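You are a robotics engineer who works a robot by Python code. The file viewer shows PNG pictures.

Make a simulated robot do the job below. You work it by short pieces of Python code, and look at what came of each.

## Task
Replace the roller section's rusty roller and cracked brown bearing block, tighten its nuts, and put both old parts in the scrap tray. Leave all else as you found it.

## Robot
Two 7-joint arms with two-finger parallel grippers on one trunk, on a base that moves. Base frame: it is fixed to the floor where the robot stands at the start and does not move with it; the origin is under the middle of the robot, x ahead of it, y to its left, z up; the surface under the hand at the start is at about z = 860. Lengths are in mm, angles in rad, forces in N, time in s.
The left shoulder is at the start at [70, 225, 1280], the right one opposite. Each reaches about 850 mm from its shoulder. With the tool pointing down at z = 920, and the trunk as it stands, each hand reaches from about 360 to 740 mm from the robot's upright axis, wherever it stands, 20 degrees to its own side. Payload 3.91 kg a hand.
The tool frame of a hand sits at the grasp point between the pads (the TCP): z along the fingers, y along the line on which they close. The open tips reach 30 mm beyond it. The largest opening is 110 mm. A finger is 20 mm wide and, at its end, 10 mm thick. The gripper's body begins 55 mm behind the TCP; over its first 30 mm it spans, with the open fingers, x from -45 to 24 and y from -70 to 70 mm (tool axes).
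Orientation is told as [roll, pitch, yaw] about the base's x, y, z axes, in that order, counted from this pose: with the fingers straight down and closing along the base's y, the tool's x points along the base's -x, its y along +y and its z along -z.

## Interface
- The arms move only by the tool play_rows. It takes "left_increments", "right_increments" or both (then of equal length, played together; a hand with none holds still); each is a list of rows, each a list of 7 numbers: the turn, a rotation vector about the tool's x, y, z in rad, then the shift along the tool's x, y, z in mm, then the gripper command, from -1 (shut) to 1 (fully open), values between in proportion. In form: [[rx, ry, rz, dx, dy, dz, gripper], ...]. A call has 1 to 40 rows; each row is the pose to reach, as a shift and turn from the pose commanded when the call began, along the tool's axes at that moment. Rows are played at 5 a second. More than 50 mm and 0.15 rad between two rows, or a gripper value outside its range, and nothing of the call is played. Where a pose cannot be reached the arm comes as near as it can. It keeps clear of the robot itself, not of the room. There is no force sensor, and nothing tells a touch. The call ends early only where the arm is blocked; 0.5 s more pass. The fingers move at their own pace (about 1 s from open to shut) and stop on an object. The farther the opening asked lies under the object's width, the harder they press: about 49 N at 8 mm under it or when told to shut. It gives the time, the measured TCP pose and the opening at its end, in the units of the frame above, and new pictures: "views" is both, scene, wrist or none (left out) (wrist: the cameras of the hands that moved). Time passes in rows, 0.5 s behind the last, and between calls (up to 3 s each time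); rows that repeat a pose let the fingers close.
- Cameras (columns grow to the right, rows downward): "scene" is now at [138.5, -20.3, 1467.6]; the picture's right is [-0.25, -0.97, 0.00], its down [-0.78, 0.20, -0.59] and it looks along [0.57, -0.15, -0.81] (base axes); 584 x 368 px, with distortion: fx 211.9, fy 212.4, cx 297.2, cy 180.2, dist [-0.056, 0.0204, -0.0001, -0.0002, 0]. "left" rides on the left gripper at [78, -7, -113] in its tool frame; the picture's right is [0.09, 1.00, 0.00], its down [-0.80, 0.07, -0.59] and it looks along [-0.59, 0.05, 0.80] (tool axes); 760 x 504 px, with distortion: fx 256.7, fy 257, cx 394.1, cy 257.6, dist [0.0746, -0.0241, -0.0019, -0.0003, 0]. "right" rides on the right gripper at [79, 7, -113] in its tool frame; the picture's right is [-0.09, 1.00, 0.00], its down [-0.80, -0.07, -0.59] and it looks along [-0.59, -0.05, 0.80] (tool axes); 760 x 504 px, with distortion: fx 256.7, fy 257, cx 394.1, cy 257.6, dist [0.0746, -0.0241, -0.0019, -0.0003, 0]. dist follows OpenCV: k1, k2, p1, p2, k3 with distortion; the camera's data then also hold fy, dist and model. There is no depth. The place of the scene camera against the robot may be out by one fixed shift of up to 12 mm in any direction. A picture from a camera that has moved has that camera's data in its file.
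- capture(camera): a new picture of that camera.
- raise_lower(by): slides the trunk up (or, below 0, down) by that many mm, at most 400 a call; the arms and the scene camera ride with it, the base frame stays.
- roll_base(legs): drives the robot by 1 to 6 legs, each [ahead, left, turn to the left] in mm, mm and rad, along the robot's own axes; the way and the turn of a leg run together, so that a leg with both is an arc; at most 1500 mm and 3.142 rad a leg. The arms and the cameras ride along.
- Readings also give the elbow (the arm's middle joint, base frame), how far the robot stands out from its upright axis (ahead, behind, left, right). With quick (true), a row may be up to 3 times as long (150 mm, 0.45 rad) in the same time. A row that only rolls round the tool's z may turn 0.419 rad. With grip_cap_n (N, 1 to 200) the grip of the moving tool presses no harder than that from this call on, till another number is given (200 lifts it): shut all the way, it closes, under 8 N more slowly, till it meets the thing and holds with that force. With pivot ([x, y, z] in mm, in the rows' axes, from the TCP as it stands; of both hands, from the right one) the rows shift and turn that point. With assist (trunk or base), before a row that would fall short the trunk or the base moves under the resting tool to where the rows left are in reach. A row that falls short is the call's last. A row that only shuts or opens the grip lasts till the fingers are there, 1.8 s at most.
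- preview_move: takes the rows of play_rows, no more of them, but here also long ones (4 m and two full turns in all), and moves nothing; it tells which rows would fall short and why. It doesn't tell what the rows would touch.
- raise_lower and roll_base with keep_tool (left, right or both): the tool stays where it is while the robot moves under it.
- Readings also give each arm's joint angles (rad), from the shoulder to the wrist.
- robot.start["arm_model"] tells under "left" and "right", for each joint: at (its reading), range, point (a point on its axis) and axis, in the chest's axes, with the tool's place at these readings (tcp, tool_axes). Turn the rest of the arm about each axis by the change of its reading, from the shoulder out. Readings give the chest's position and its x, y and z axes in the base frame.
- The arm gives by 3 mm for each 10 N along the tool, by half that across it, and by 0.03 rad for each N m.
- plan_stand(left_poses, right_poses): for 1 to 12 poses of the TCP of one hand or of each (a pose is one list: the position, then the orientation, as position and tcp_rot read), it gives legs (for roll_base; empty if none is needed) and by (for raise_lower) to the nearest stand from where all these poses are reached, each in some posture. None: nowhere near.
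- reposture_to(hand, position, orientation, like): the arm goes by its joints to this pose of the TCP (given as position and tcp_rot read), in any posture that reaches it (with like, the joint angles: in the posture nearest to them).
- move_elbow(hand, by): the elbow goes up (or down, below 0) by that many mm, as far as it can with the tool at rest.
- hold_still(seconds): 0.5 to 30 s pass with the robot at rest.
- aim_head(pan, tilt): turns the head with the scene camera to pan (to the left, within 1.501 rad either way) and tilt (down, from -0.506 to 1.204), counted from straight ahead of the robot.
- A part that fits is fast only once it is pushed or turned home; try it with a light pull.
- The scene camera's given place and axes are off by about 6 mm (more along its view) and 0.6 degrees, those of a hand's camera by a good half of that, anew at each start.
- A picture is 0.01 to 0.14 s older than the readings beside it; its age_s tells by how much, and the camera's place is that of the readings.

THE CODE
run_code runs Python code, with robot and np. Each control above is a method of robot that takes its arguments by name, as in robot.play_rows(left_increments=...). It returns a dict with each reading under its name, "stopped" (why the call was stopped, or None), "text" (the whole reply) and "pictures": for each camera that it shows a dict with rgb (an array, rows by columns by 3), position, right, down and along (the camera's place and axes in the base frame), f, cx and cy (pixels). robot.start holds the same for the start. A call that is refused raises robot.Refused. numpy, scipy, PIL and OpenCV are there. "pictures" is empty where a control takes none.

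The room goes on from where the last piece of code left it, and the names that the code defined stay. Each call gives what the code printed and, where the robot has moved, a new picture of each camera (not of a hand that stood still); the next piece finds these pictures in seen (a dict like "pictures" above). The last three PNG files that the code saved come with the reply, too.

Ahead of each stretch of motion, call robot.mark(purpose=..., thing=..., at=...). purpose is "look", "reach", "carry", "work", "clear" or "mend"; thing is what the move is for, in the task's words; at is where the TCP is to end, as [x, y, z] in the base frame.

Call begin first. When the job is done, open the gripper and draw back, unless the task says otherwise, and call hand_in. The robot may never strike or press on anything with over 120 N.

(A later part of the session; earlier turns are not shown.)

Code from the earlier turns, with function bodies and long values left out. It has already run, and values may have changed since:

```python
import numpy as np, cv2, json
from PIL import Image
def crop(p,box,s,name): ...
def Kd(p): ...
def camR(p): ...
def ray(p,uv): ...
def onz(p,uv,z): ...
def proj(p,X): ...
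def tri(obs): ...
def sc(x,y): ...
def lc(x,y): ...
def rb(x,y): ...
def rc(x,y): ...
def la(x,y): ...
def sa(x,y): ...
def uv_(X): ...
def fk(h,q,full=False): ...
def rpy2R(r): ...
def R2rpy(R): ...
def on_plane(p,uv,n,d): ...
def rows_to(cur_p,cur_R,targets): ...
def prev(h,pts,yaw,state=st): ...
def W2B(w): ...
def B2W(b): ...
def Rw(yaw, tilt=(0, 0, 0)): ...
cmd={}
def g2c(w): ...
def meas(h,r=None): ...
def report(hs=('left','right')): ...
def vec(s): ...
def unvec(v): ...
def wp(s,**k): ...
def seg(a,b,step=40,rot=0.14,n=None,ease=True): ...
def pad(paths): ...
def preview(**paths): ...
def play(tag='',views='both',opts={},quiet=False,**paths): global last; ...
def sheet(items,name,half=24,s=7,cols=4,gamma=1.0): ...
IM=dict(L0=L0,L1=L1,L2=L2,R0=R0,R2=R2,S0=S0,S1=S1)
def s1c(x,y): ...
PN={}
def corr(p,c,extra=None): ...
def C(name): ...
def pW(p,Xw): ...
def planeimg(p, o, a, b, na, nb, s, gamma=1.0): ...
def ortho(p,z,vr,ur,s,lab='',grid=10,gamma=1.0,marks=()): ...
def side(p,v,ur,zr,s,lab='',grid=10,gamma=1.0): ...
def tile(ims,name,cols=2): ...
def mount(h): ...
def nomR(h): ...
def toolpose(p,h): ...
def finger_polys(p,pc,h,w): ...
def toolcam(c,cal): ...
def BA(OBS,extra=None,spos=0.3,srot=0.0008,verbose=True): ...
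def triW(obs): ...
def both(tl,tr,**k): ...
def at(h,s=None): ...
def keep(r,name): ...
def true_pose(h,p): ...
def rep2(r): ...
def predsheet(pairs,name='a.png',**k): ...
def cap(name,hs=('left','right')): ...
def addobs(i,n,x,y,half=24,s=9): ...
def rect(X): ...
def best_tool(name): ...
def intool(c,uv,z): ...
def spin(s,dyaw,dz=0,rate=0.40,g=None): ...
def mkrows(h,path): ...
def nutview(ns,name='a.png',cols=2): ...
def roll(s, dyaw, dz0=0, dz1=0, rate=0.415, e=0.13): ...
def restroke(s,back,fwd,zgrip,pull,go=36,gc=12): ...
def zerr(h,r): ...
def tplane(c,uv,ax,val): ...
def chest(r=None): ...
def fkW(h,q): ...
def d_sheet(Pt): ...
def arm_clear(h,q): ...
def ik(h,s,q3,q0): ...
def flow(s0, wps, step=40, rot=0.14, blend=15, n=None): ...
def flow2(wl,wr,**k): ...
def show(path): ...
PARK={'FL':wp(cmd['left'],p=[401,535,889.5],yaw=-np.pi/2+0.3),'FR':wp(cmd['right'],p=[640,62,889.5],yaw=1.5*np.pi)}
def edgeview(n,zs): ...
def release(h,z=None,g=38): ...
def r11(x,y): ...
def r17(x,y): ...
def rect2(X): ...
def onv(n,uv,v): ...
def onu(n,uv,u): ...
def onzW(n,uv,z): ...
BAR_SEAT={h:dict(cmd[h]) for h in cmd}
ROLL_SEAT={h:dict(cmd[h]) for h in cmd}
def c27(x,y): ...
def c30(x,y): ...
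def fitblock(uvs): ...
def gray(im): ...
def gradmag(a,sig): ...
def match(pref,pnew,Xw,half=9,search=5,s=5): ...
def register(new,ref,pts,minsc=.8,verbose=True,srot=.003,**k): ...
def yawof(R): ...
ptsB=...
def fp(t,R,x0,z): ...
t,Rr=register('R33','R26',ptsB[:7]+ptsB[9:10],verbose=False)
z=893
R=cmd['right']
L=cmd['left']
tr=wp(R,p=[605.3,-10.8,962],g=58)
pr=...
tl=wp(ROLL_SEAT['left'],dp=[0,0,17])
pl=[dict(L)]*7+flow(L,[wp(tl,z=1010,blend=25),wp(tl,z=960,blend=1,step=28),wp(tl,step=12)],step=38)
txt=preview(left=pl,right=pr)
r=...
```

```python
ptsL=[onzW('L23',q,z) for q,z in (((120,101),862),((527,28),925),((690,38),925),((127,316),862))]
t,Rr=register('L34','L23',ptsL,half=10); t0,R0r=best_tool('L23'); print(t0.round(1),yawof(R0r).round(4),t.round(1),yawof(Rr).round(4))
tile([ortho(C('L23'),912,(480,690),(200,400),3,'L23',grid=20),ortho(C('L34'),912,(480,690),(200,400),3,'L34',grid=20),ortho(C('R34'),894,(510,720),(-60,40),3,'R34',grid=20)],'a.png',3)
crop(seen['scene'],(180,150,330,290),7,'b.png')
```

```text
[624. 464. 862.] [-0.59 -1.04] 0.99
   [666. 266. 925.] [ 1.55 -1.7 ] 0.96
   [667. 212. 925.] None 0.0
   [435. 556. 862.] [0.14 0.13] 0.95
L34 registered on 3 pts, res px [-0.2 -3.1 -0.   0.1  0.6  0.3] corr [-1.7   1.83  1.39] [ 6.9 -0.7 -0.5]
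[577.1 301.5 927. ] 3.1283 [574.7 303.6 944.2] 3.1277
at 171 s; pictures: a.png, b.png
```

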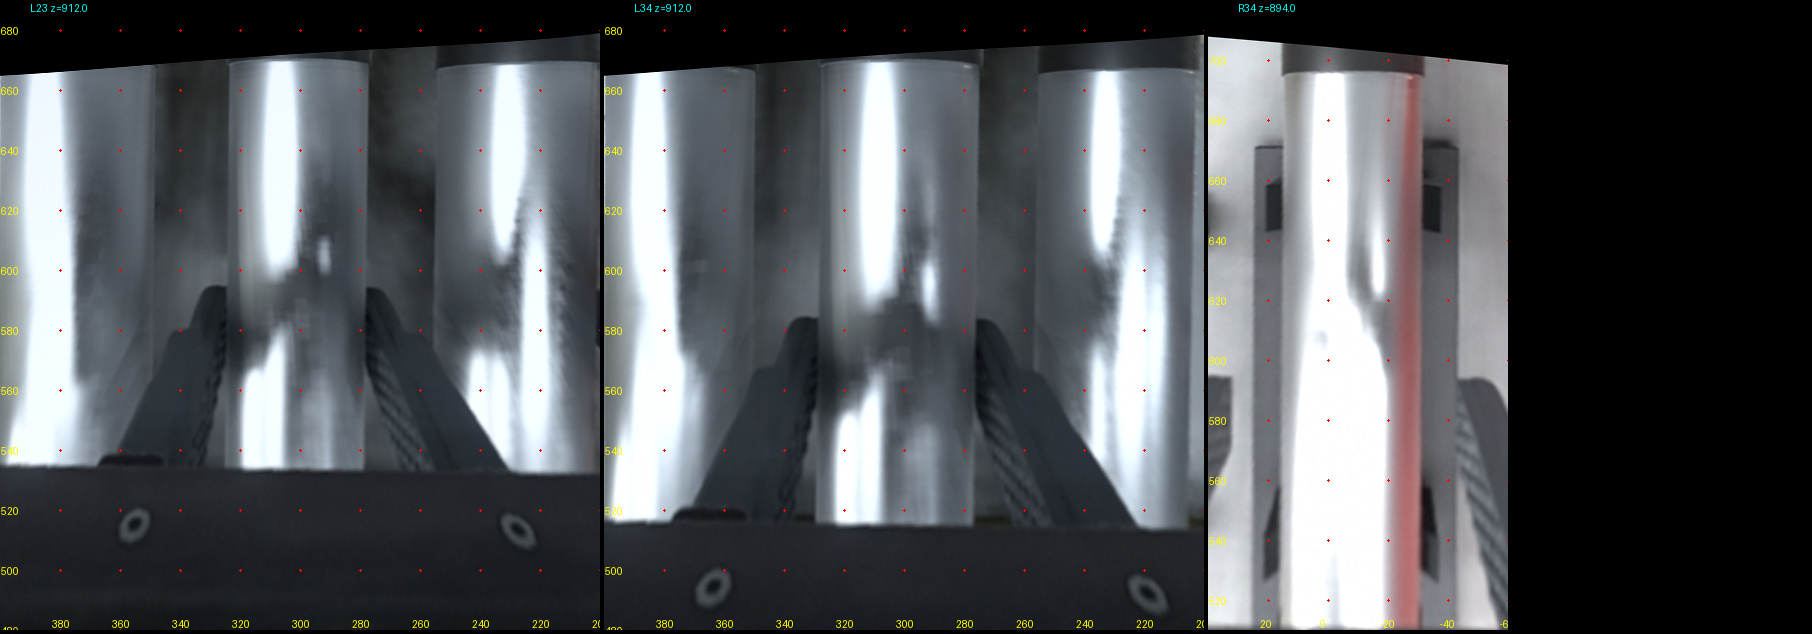

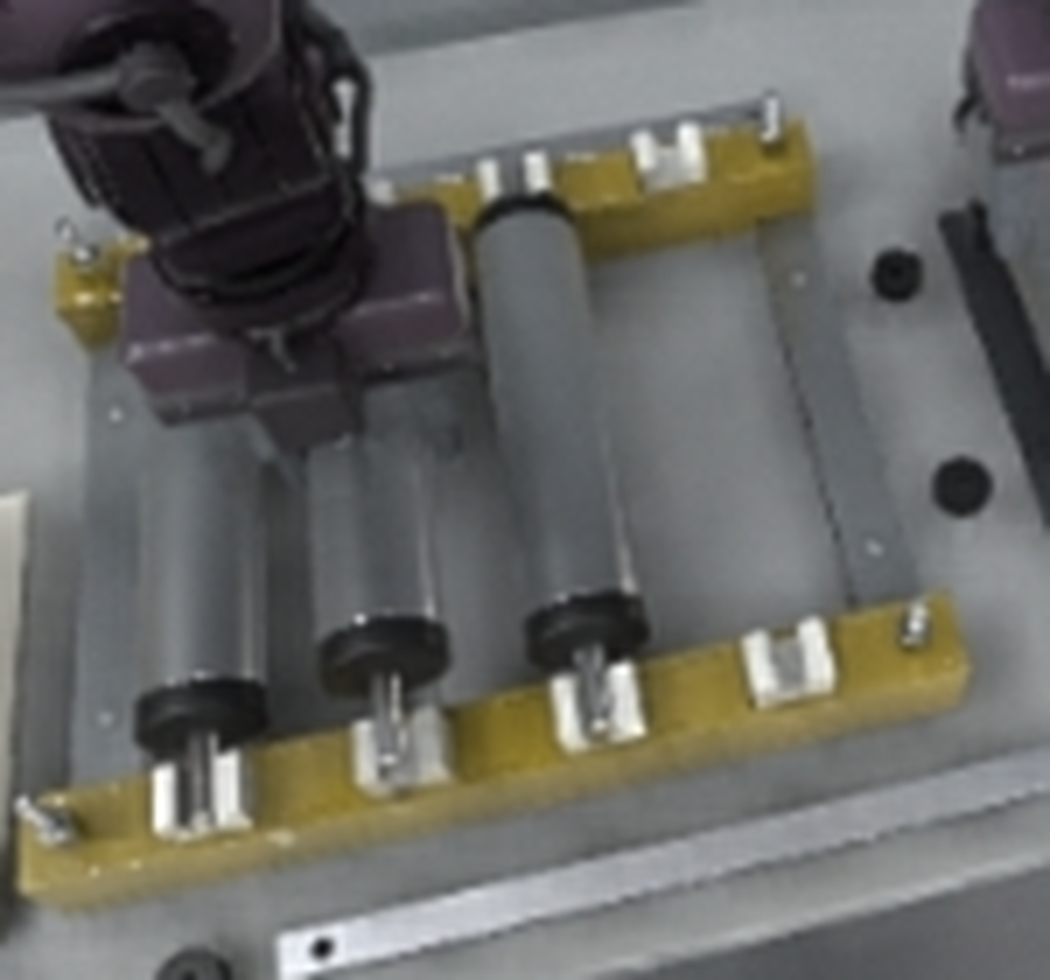

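```python
PN.pop('L34',None)
R=cmd['right']; L=cmd['left']
tl=wp(L,dp=[0.7,-1.2,-19.5]); tr=wp(R,dp=[2.8,-0.3,0]); tr=wp(tr,z=908)
pp=flow2([wp(tl,z=938,blend=2,step=5),wp(tl,step=5)],[wp(tr,step=15)])
pp['left']+=[dict(pp['left'][-1])]; pp['right']+=[wp(pp['right'][-1],g=30)]
r=play('roller2 seat',**pp); keep(r,'35'); rep2(r)
crop(r['pictures']['scene'],(180,150,330,290),7,'b.png')
tile([Image.fromarray(IM[n]['rgb']).crop((250,0,550,300)).resize((600,600),Image.BICUBIC) for n in ('L23','L35','R23','R35')],'a.png')
```

```text
left W [575.6 300.  926.7] err [-3.  -0.   2.7] yaw -3.151 roterr [-0.003  0.    -0.001] grip 46.6 q [1.796, 0.377, -2.162, 1.763, -1.031, 0.112, -0.23] elbow [ 471.  529. 1335.]
right W [604.9 -10.9 911.2] err [-3.2  0.2  3.2] yaw 3.133 roterr [0.004 0.004 0.001] grip 46.7 q [1.759, 0.712, -2.19, 1.717, -1.056, 0.075, -0.581] elbow [ 431. -198. 1315.]
t 173.4 stopped None chest [187.8, 160.7, 1281.8]
 cam-derived left [577.9 300.1 926.3] err [-0.8  0.1  2.3] rot [-5. -1. -3.]
 cam-derived right [603.5 -10.9 909.9] err [-4.6  0.2  1.9] rot [4. 4. 2.]
at 173 s; pictures: scene, right, left, b.png, a.png
```

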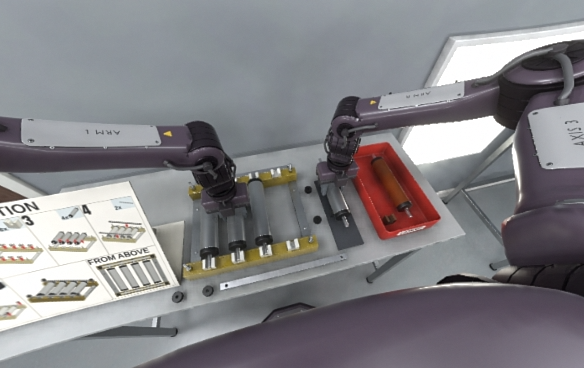

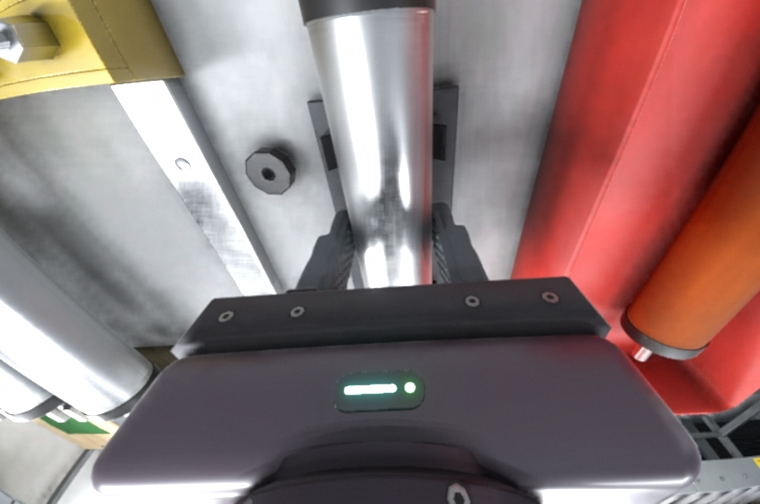

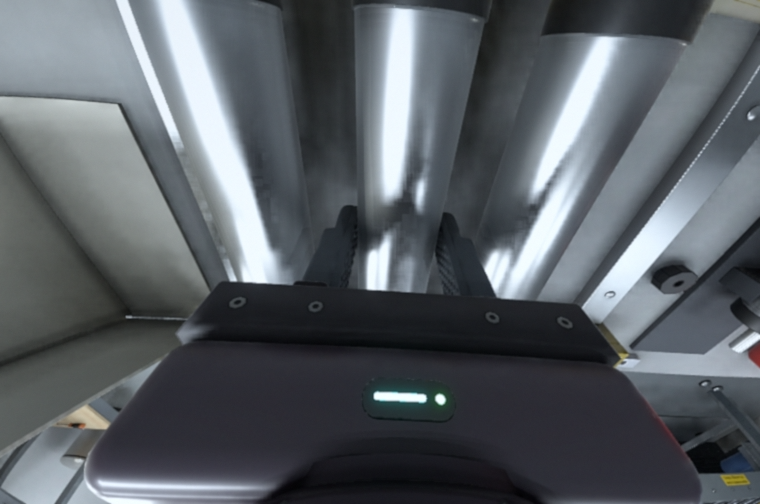

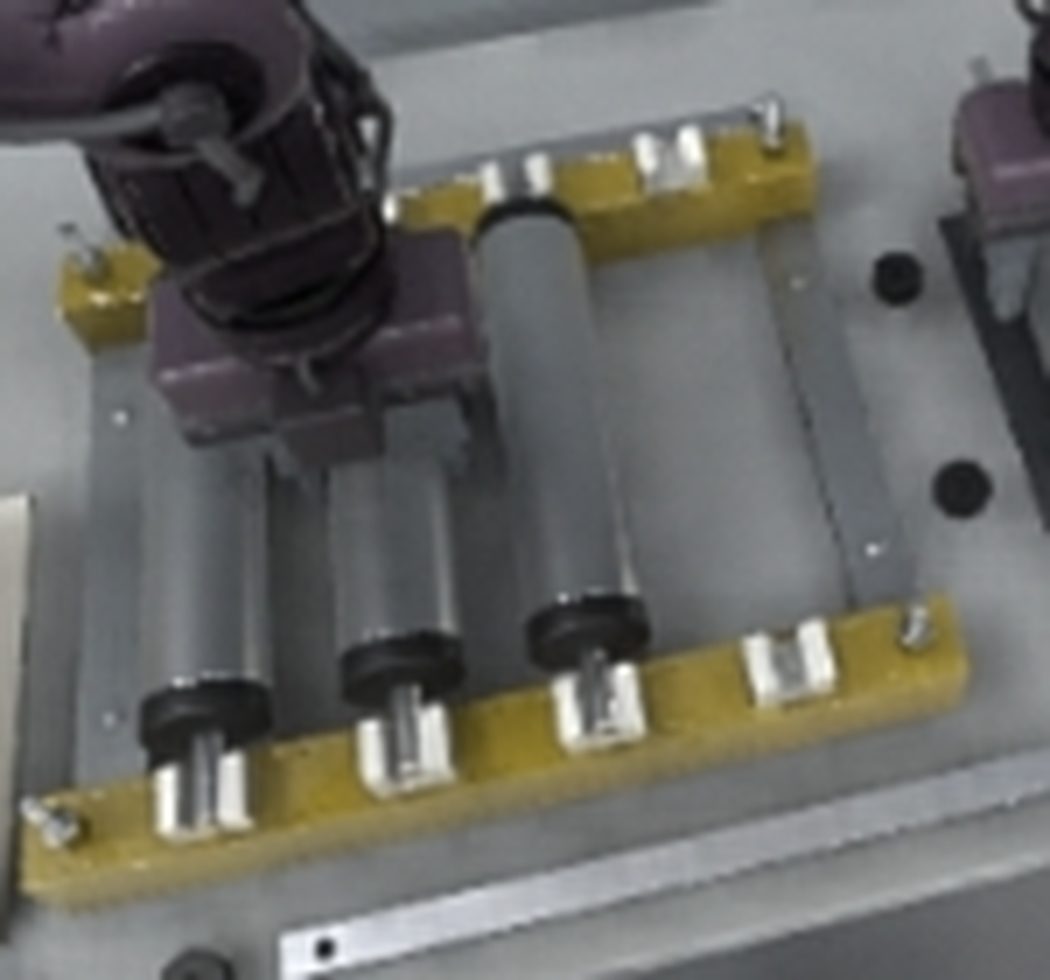

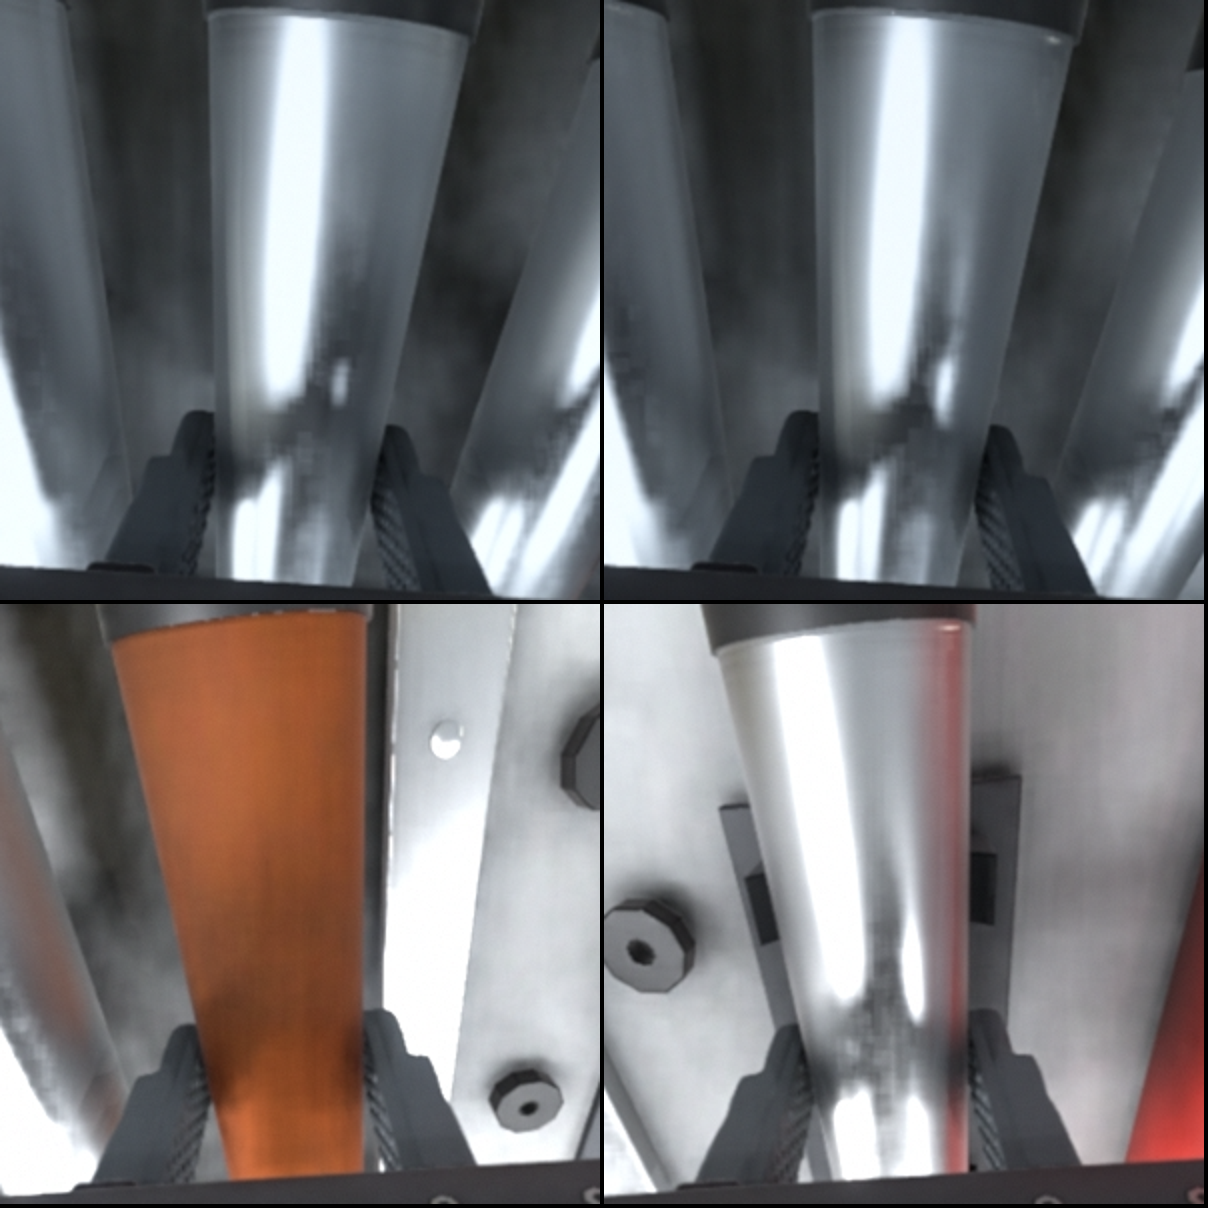

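```python
R=cmd['right']; L=cmd['left']
pl=[wp(L,dp=[0,0,2]),wp(L,dp=[0,0,2],g=57)]
tl=wp(PARK['FB'],z=925,g=27)
pl+=flow(pl[-1],[wp(pl[-1],z=985,step=25,blend=10),wp(tl,z=985,blend=25),wp(tl,step=25)])
tr=wp(ROLL_SEAT['right'],dp=[1.0,0.3,17])
pr=[dict(R)]*2+flow(R,[wp(R,z=1008,step=25,blend=15),wp(tr,z=1008,blend=25),wp(tr,z=960,blend=1,step=25),wp(tr,step=11)],step=36,n=len(pl)-2)
for i in range(max(len(pl),len(pr))): print(pl[min(i,len(pl)-1)]['p'].round(0),round(pl[min(i,len(pl)-1)]['yaw'],2),round(pl[min(i,len(pl)-1)]['g']),pr[min(i,len(pr)-1)]['p'].round(0))
txt=preview(left=pl,right=pr); print(txt)
if txt.startswith('every'):
    robot.mark(purpose='carry',thing='new roller',at=at('right',ROLL_SEAT['right']))
    r=play('new roller over seat',left=pl,right=pr); keep(r,'36'); rep2(r)
    crop(r['pictures']['scene'],(180,150,330,290),7,'b.png')
```

```text
[579. 300. 926.] -3.15 30 [608. -11. 908.]
[579. 300. 926.] -3.15 57 [608. -11. 908.]
[579. 300. 938.] -3.15 57 [608. -11. 917.]
[579. 300. 961.] -3.15 57 [608. -11. 935.]
[583. 299. 984.] -3.12 56 [608. -11. 953.]
[597. 296. 985.] -2.98 54 [608. -11. 971.]
[612. 293. 985.] -2.85 51 [608. -11. 989.]
[627. 290. 985.] -2.72 49 [ 607.   -4. 1007.]
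[642. 287. 985.] -2.59 46 [ 602.   21. 1008.]
[656. 284. 985.] -2.46 44 [ 598.   47. 1008.]
[671. 281. 985.] -2.32 41 [ 593.   73. 1008.]
[686. 278. 985.] -2.19 39 [ 588.   98. 1008.]
[700. 274. 985.] -2.06 36 [ 584.  124. 1008.]
[715. 271. 985.] -1.93 34 [ 579.  148. 1004.]
[730. 268. 985.] -1.8 31 [578. 156. 986.]
[745. 265. 981.] -1.66 29 [578. 157. 968.]
[754. 263. 960.] -1.58 27 [578. 157. 955.]
[754. 263. 937.] -1.58 27 [578. 157. 947.]
[754. 263. 925.] -1.58 27 [578. 157. 944.]
every row is in reach
left W [751.8 262.8 922.5] err [-2.2 -0.3 -2.5] yaw -1.579 roterr [ 0.     0.006 -0.001] grip 26.4 q [1.529, -0.119, -2.068, 0.532, -1.267, 0.396, 0.712] elbow [ 492.  383. 1255.]
right W [577.8 155.  944.7] err [ 0.1 -1.5  1.2] yaw 3.133 roterr [ 0.001  0.005 -0.003] grip 46.2 q [1.749, 0.33, -2.014, 1.724, -1.162, 0.108, -0.178] elbow [ 483.  -97. 1323.]
t 179.4 stopped None chest [188.8, 159.7, 1279.0]
 cam-derived left [751.7 263.4 922.5] err [-2.3  0.2 -2.5] rot [-0.  4. -5.]
 cam-derived right [577.4 155.8 942.8] err [-0.4 -0.7 -0.7] rot [ 2.  4. -2.]
at 179 s; pictures: scene, right, left, b.png
```

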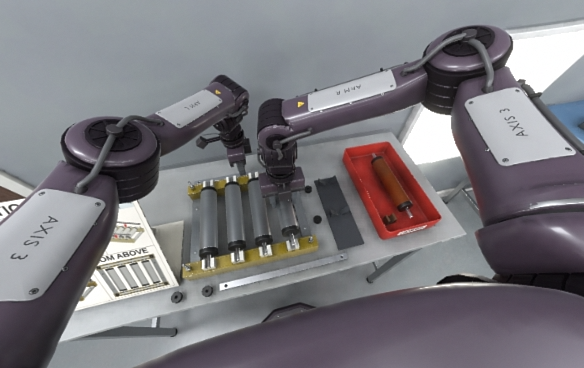

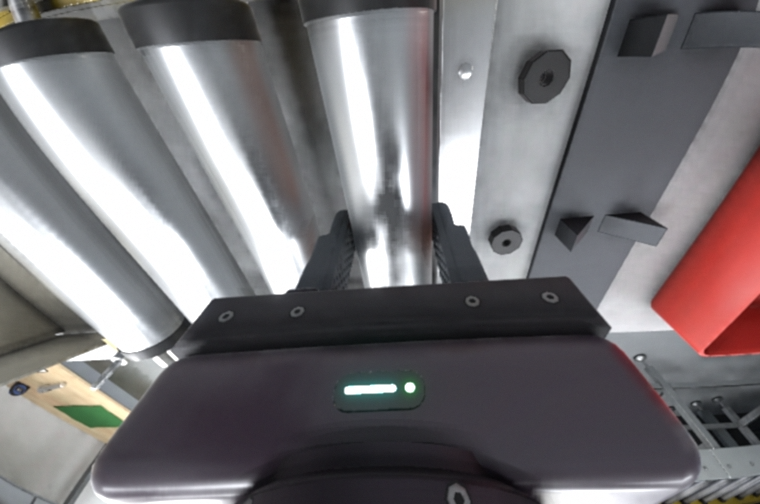

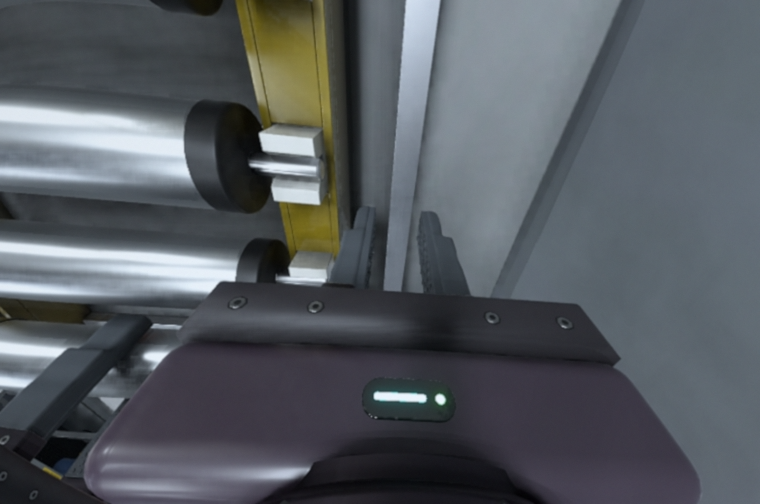

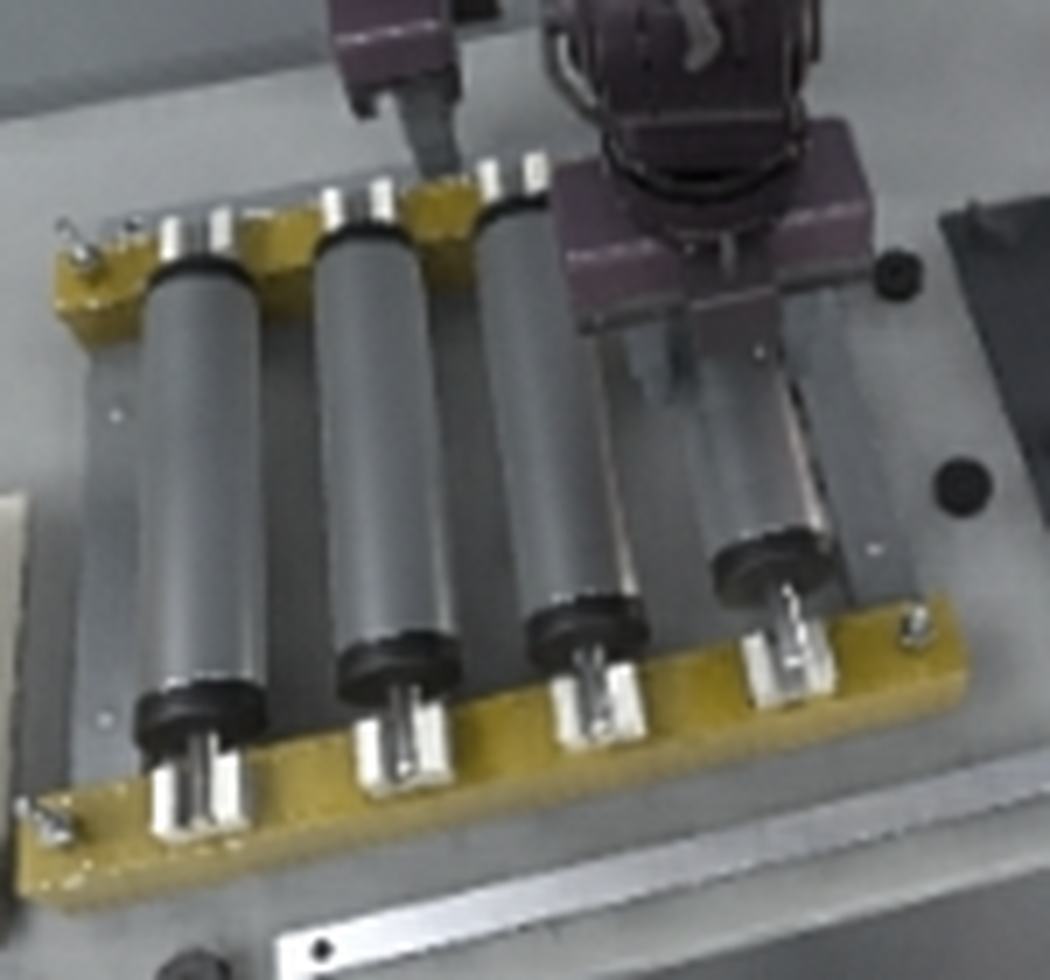

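```python
ptsR=[onzW('R23',q,z) for q,z in (((473,67),869.5),((562,74),873),((513,247),873),((670,30),875),((582,240),872),((130,32),925))]
t,Rr=register('R36','R23',ptsR,half=11); t0,R0r=best_tool('R23'); print('right',t0.round(1),yawof(R0r).round(4),t.round(1),yawof(Rr).round(4))
ptsF=[onzW('L21',q,z) for q,z in (((200,145),917),((274,152),917),((226,214),917),((290,234),917))]
t,Rr=register('L36','L21',ptsF,half=6,srot=.002); t0,R0r=best_tool('L21'); print('left',t0.round(1),yawof(R0r).round(4),t.round(1),yawof(Rr).round(4))
tile([ortho(C('L21'),868,(735,775),(215,385),7,'L21'),ortho(C('L36'),868,(735,775),(215,385),7,'L36')],'a.png',1)
tile([ortho(C('L24'),868,(735,775),(75,445),4,'L24'),ortho(C('L24'),917.6,(680,725),(75,445),4,'L24')],'b.png',1)
```

```text
[644. 107. 870.] [ 1.31 -0.03] 0.93
   [636.  62. 873.] [1.45 0.05] 0.97
   [528.  66. 873.] [1.45 0.13] 0.99
   [648.  18. 875.] [ 1.06 -3.13] 0.36
   [528.  16. 872.] [2.72 1.7 ] 0.87
   [665. 233. 925.] [1.1  0.08] 0.94
R36 registered on 5 pts, res px [-0.1 -0.1 -0.1  0.2 -0.1 -0.4  1.2  0.7  0.  -0. ] corr [-0.41  0.43  0.37] [-4.2  2.1  2. ]
right [573.9 156.5 926.1] 3.133 [576.3 156.  943.1] 3.1307
   [691. 313. 917.] [-0.21  0.89] 0.98
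   [713. 313. 917.] [-0.71  0.47] 0.98
   [691. 290. 917.] [-0.34  1.36] 0.99
   [712. 283. 917.] [-0.72  1.39] 0.99
L36 registered on 4 pts, res px [-0.1  0.2 -0.  -0.9  0.1  0.2  0.   0. ] corr [ 1.29  1.6  -1.64] [-0.1  0.6 -1.1]
left [756.1 260.5 891.4] -1.5796 [753.1 263.2 924.8] -1.5823
at 179 s; pictures: a.png, b.png
```

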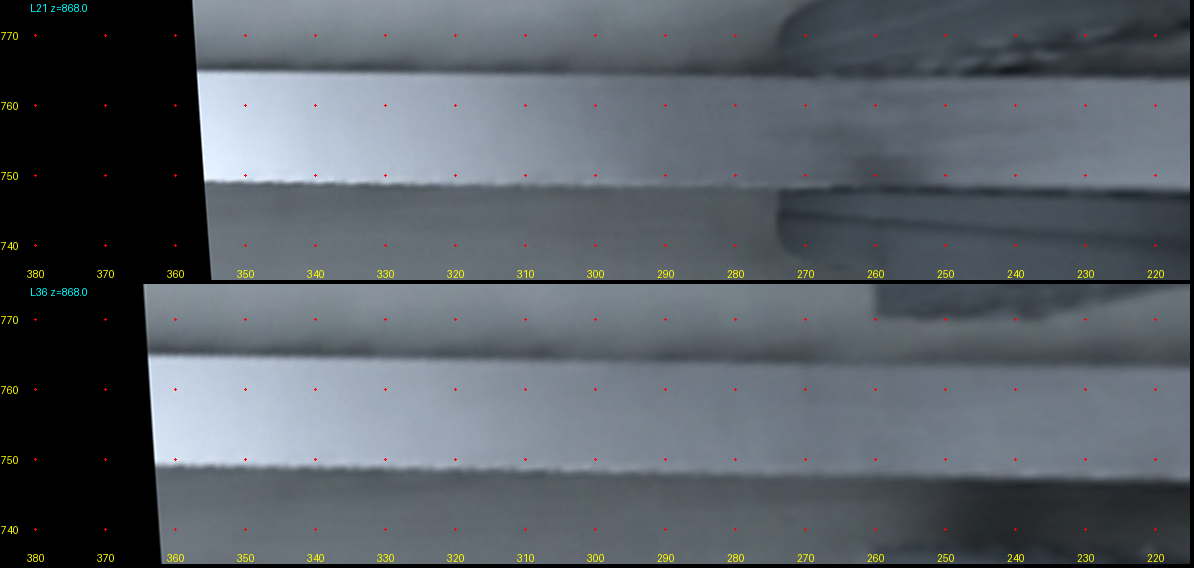

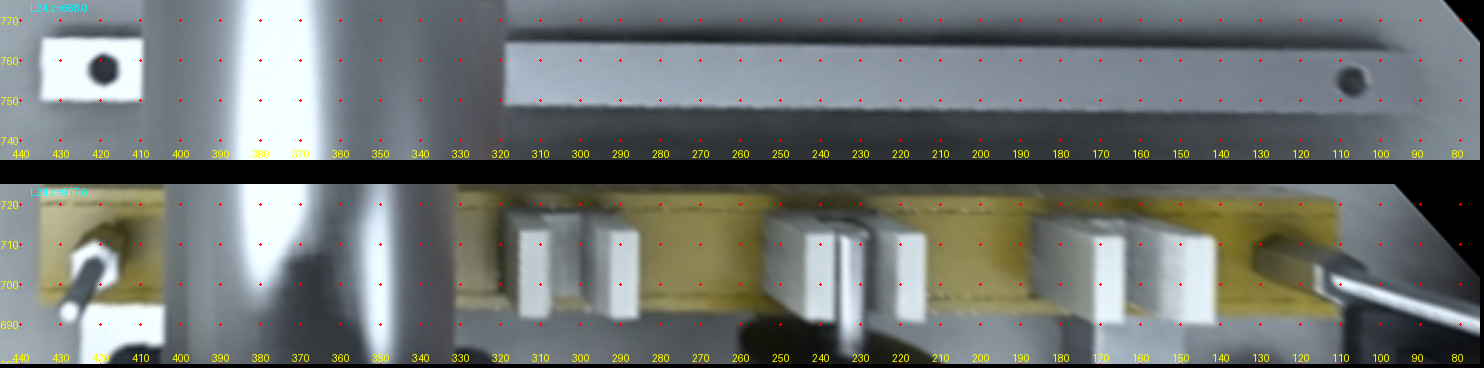

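```python
R=cmd['right']; L=cmd['left']
tl=wp(L,dp=[2.4,-2.4,0]); tl=wp(tl,z=890.8); tr=wp(R,dp=[-1.2,0.5,-19.5])
pp=flow2([wp(tl,z=915,blend=2,step=9),wp(tl,step=9)],[wp(tr,z=938,blend=2,step=5),wp(tr,step=5)])
pp['right']+=[dict(pp['right'][-1])]; pp['left']+=[wp(pp['left'][-1],g=4)]
r=play('new roller seat',**pp); keep(r,'37'); rep2(r)
t,Rr=register('R37','R23',ptsR[:3]+ptsR[5:],half=11,verbose=False); print('right',t.round(1),yawof(Rr).round(4))
t,Rr=register('L37','L21',ptsF,half=6,srot=.002,verbose=False); print('left',t.round(1),yawof(Rr).round(4))
crop(r['pictures']['scene'],(180,150,330,290),7,'b.png')
```

```text
left W [755.4 261.5 889.4] err [-1.   0.7 -1.4] yaw -1.579 roterr [-0.001  0.001 -0.002] grip 14.9 q [1.48, -0.182, -2.251, 0.464, -1.143, 0.534, 0.785] elbow [ 486.  367. 1239.]
right W [575.8 156.4 928.7] err [-0.7 -0.6  4.7] yaw 3.133 roterr [ 0.005  0.004 -0.002] grip 46.2 q [1.716, 0.323, -2.032, 1.705, -1.138, 0.082, -0.188] elbow [ 485.  -94. 1312.]
t 181.5 stopped None chest [187.1, 160.0, 1278.0]
 cam-derived left [754.9 261.8 890.8] err [-1.5  1.  -0. ] rot [-1.  1. -2.]
 cam-derived right [575.2 154.4 926.6] err [-1.3 -2.7  2.6] rot [4. 4. 1.]
R37 registered on 4 pts, res px [-0.  -0.1  0.1  0.  -0.1  0.   0.   0. ] corr [-1.72  0.28  1.43] [ 0.7 -0.  -0.7]
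right [574.4 156.2 925.5] 3.1341
L37 registered on 4 pts, res px [-0.1 -0.1 -0.1  0.2  0.   0.1  0.2 -0.2] corr [-0.38  0.73 -0.25] [ 0.3  0.1 -0.4]
left [754.5 261.3 891.4] -1.5806
at 182 s; pictures: scene, right, left, b.png
```

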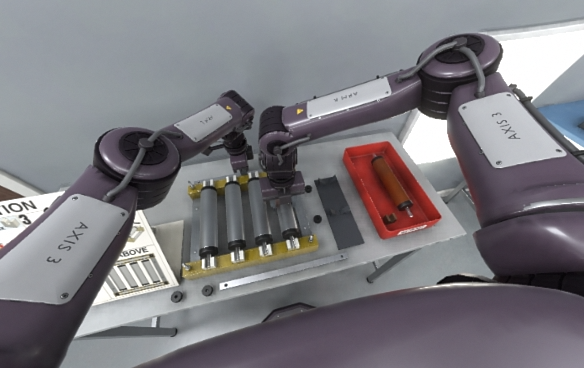

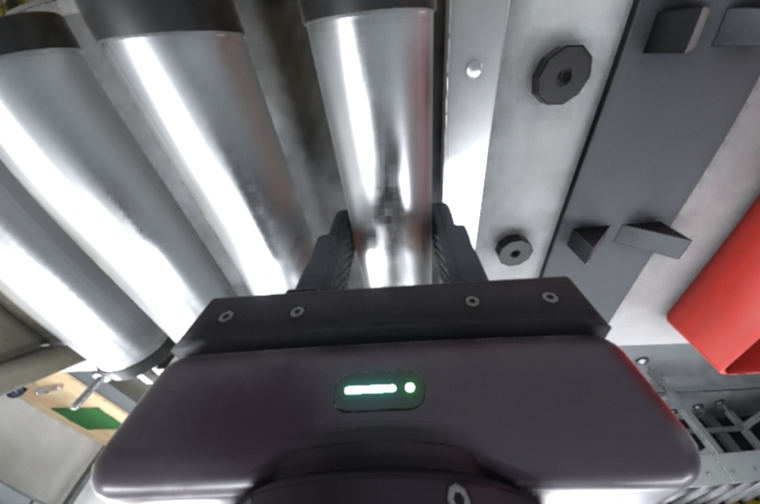

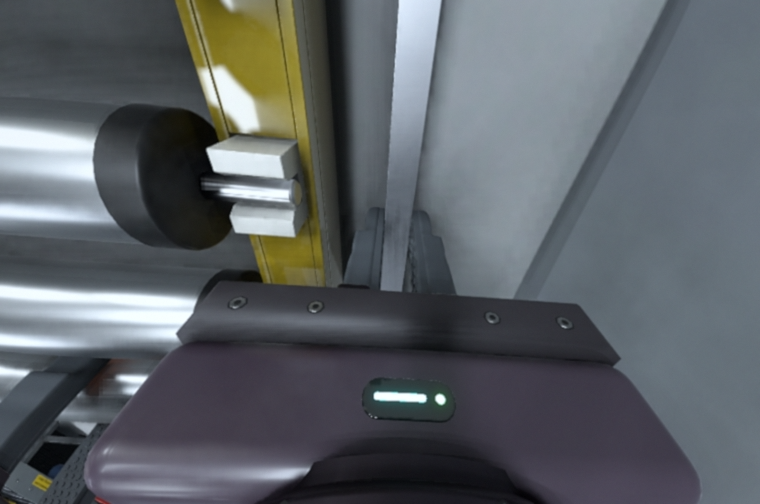

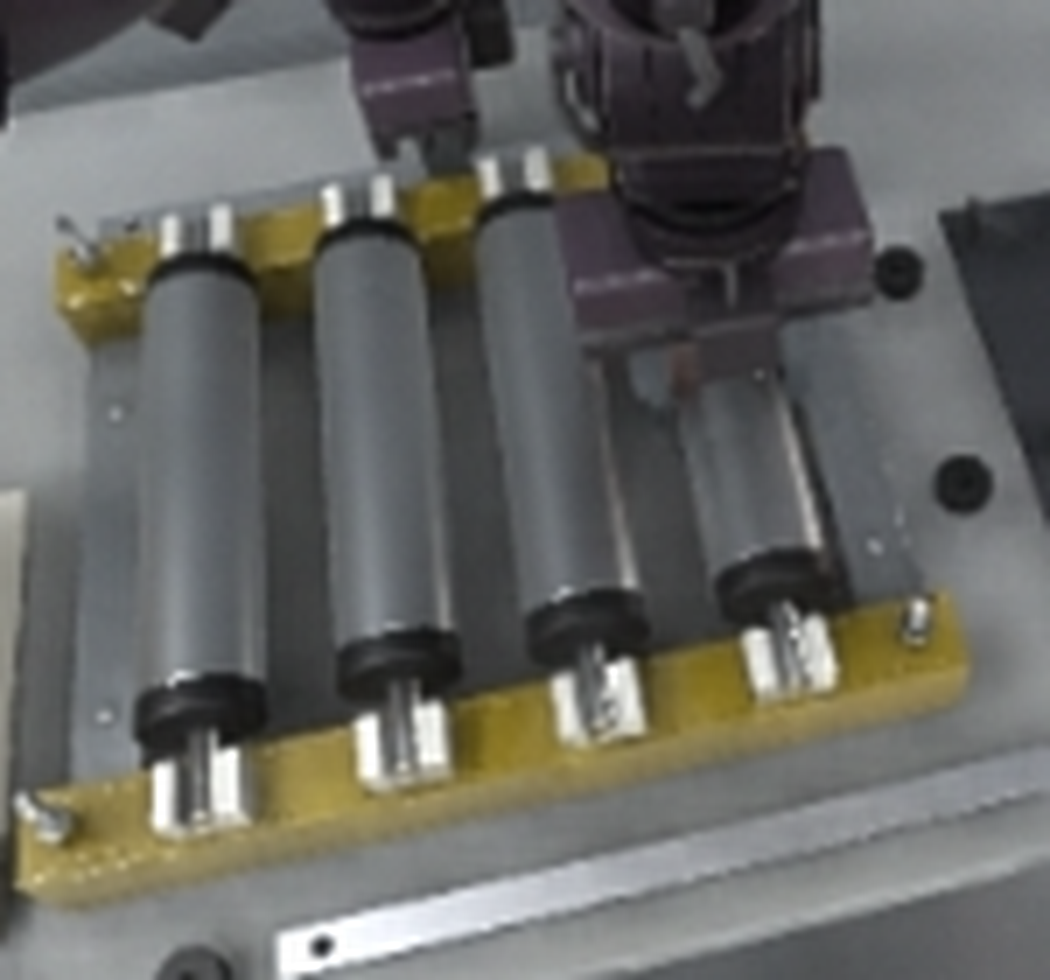

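```python
R=cmd['right']; L=cmd['left']
pr=[wp(R,dp=[0,0,2]),wp(R,dp=[0,0,2],g=57)]
tr=wp(PARK['NB'],z=922,g=27)
pr+=flow(pr[-1],[wp(pr[-1],z=988,step=25,blend=10),wp(tr,z=988,blend=20),wp(tr,step=25)])
tl=wp(BAR_SEAT['left'],dp=[-0.3,1.3,31.5])
pl=[dict(L)]*6+flow(L,[wp(L,z=988,step=22,blend=12),wp(tl,z=988,blend=8,step=15),wp(tl,step=6)],n=len(pr)-6)
for i in range(max(len(pl),len(pr))): print(pl[min(i,len(pl)-1)]['p'].round(0),pr[min(i,len(pr)-1)]['p'].round(0),round(pr[i]['yaw'],2))
txt=preview(left=pl,right=pr); print(txt)
if txt.startswith('every'):
    robot.mark(purpose='carry',thing='far keeper bar (right hand on to the near bar)',at=at('left',BAR_SEAT['left']))
    r=play('far bar over studs',left=pl,right=pr); keep(r,'38'); rep2(r)
    ptsN=[onzW('R21',q,z) for q,z in (((488,127),917),((578,128),917),((490,222),917),((551,217),917))]
    t,Rr=register('R38','R21',ptsN,half=6,srot=.002); t0,R0r=best_tool('R21'); print('right',t0.round(1),yawof(R0r).round(4),t.round(1),yawof(Rr).round(4))
```

```text
[756. 261. 891.] [577. 157. 926.] 3.13
[756. 261. 891.] [577. 157. 926.] 3.13
[756. 261. 891.] [577. 157. 938.] 3.13
[756. 261. 891.] [577. 157. 962.] 3.13
[756. 261. 891.] [573. 158. 986.] 3.16
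[756. 261. 891.] [558. 160. 988.] 3.3
[756. 261. 899.] [543. 163. 988.] 3.43
[756. 261. 915.] [528. 166. 988.] 3.57
[756. 261. 931.] [513. 168. 988.] 3.71
[756. 261. 947.] [498. 171. 988.] 3.84
[756. 261. 964.] [483. 174. 988.] 3.98
[756. 261. 980.] [468. 176. 988.] 4.12
[747. 261. 988.] [453. 179. 988.] 4.25
[736. 262. 988.] [438. 182. 988.] 4.39
[725. 263. 988.] [423. 184. 988.] 4.52
[714. 264. 988.] [408. 187. 983.] 4.66
[705. 264. 986.] [403. 188. 958.] 4.7
[704. 264. 981.] [403. 188. 934.] 4.7
[704. 264. 979.] [403. 188. 922.] 4.7
every row is in reach
left W [703.3 263.  978.9] err [-0.7 -1.5 -0.2] yaw -1.579 roterr [ 0.001  0.003 -0.002] grip 14.9 q [1.733, 0.122, -2.011, 1.112, -1.26, 0.328, 0.993] elbow [ 491.  454. 1319.]
right W [402.8 187.4 925.4] err [-0.2 -0.6  3.4] yaw 4.704 roterr [-0.003  0.002  0.001] grip 27.4 q [1.819, 0.129, -2.107, 2.189, -1.025, -0.077, -1.161] elbow [ 491.  -38. 1340.]
t 186.9 stopped None chest [188.7, 159.4, 1278.4]
 cam-derived left [703.9 263.4 979.2] err [-0.1 -1.1  0.1] rot [-1.  4. -3.]
 cam-derived right [402.7 188.2 923.9] err [-0.3  0.2  1.9] rot [-1.  0.  1.]
   [436. 246. 917.] [1.93 0.12] 0.97
   [462. 243. 917.] [0.97 0.92] 0.99
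   [441. 214. 917.] [0.92 0.62] 0.98
   [462. 214. 917.] [1.12 0.78] 0.97
R38 registered on 4 pts, res px [-1.5 -0.7  0.1  1.2  0.7 -0.2 -0.   0.2] corr [-1.45  0.84 -0.45] [-0.2 -0.2  0.6]
right [400.7 187.2 888.5] -1.5793 [401.2 187.9 924.8] -1.5786
at 187 s; pictures: scene, right, left
```

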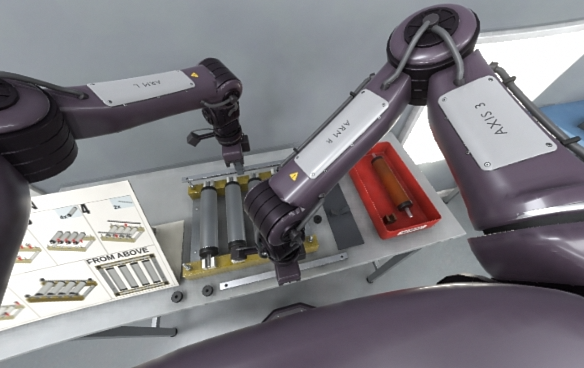

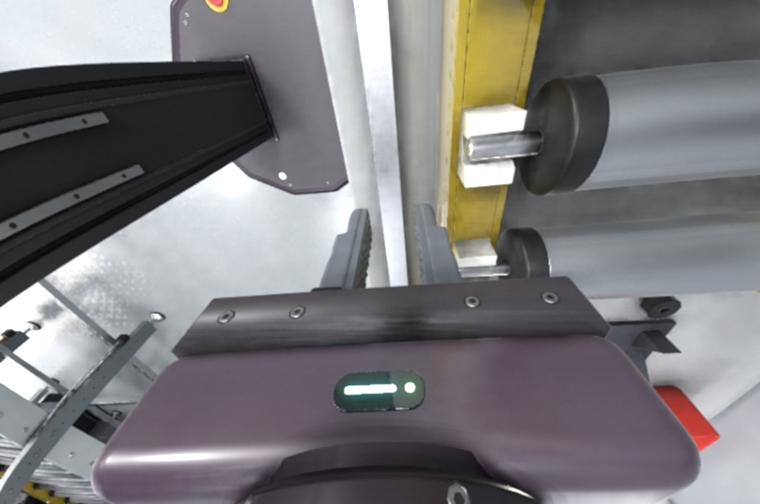

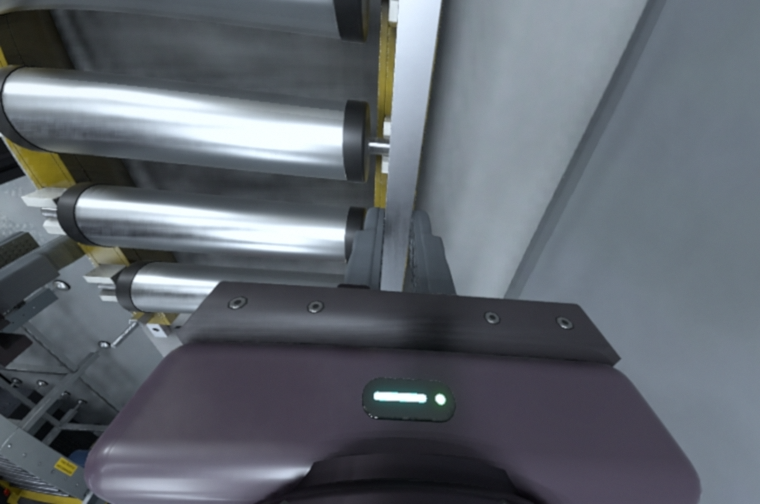

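```python
R=cmd['right']; tr=wp(R,dp=[-0.5,-0.7,0]); tr=wp(tr,z=887.2)
pr=seg(R,tr,step=10); pr+=[wp(pr[-1],g=4)]
robot.mark(purpose='reach',thing='near keeper bar',at=at('right',tr))
r=play('grip near bar',right=pr,views='wrist'); keep(r,'39')
t,Rr=register('R39','R21',ptsN,half=6,srot=.002,verbose=False); print('right',t.round(1),yawof(Rr).round(4)); DN=t-np.array([400.7,187.2,888.5])
if 14<r['right_grip_width']<17:
    R=cmd['right']; tr=wp(BAR_SEAT['right'],dp=[0,DN[1],30.5])
    pr=flow(R,[wp(R,z=988,step=25,blend=12),wp(tr,z=988,blend=8,step=25),wp(tr,step=6)])
    robot.mark(purpose='carry',thing='near keeper bar',at=at('right',BAR_SEAT['right']))
    r=play('near bar over studs',right=pr); keep(r,'40'); rep2(r); cap('40',('left',))
    sheet([('L20',IM['L20'],(120,345)),('L40',IM['L40'],(120,345)),('R20',IM['R20'],(675,345)),('R40',IM['R40'],(675,345))],'a.png',half=40,s=8,cols=2)
```

```text
right W [402.3 186.9 889.4] err [-0.2 -0.4  2.2] yaw 4.704 roterr [-0.002 -0.001  0.001] grip 15.0 q [1.735, 0.099, -2.178, 2.122, -0.979, -0.154, -1.208] elbow [ 492.  -30. 1316.]
t 188.7 stopped None chest [188.3, 159.9, 1278.5]
R39 registered on 4 pts, res px [ 0.  -0.   0.   0.1 -0.1 -0.1  0.1  0. ] corr [-0.02 -1.82  0.32] [ 0.3 -0.2  0.5]
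right [401.3 186.9 888.2] -1.577
right W [452.9 266.1 979.1] err [0.2 0.4 0.8] yaw 4.704 roterr [-0.002  0.     0.   ] grip 15.0 q [1.899, -0.017, -1.957, 1.925, -1.098, 0.176, -1.213] elbow [ 482.   10. 1367.]
t 191.2 stopped None chest [188.5, 160.0, 1279.4]
 cam-derived right [453.3 266.3 976.8] err [ 0.6  0.5 -1.5] rot [-2.  3.  4.]
at 191 s; pictures: scene, right, a.png
```

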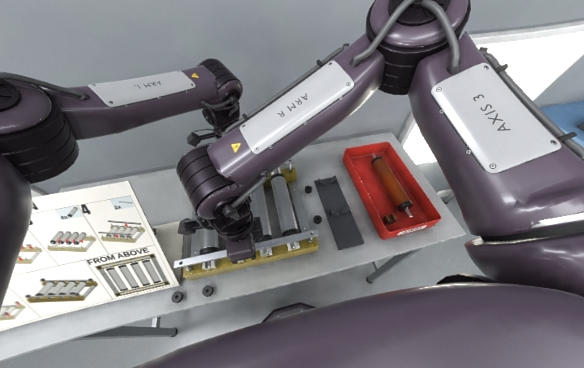

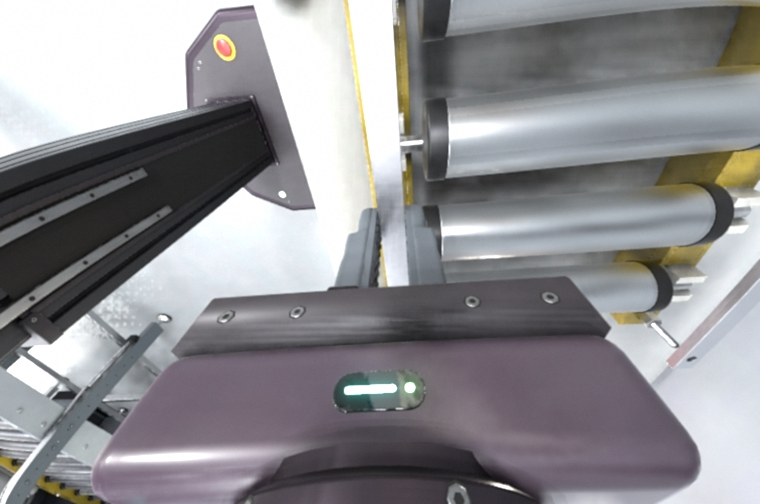

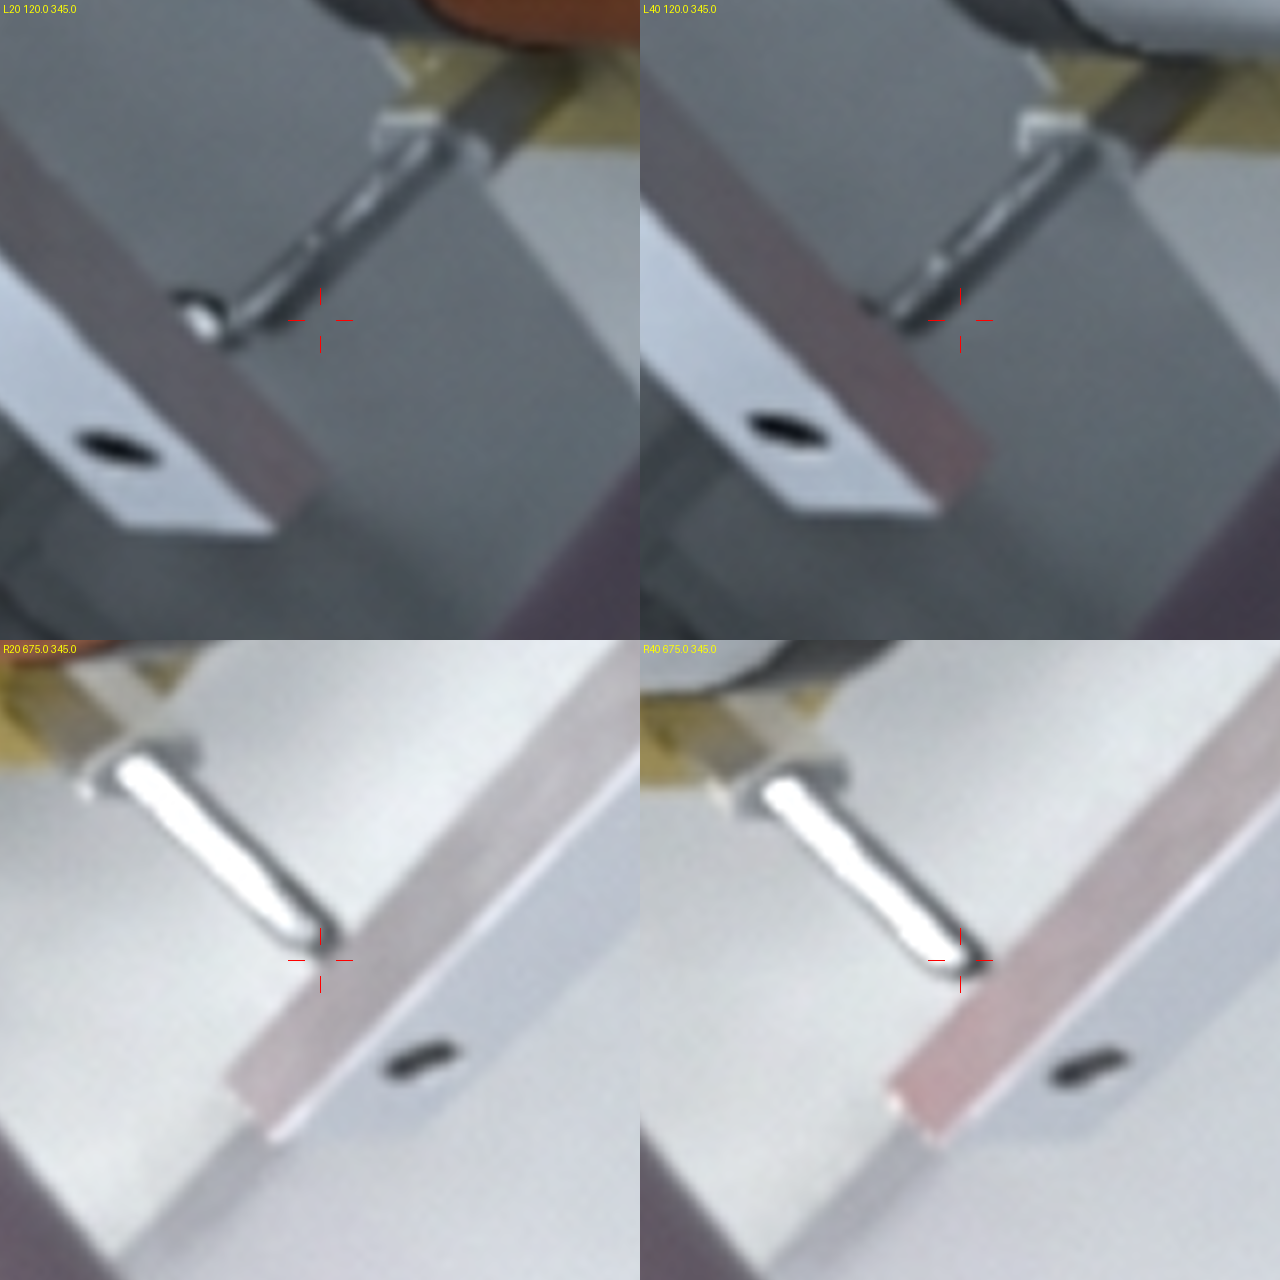

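```python
def barz(n): return best_tool(n)[0][2]-23.2
tile([ortho(C('L19'),902,(675,730),(265,370),7,'L19 rail'),ortho(C('L40'),902,(675,730),(265,370),7,'L40 rail'),ortho(C('L19'),917,(675,730),(265,370),7,'L19'),ortho(C('L40'),917,(675,730),(265,370),7,'L40'),
      ortho(C('R19'),902,(425,480),(265,370),7,'R19 rail',gamma=1.3),ortho(C('R40'),902,(425,480),(265,370),7,'R40 rail',gamma=1.3),ortho(C('R19'),917,(425,480),(265,370),7,'R19',gamma=1.3),ortho(C('R40'),917,(425,480),(265,370),7,'R40',gamma=1.3)],'a.png',2)
```

```text
at 191 s; pictures: a.png
```

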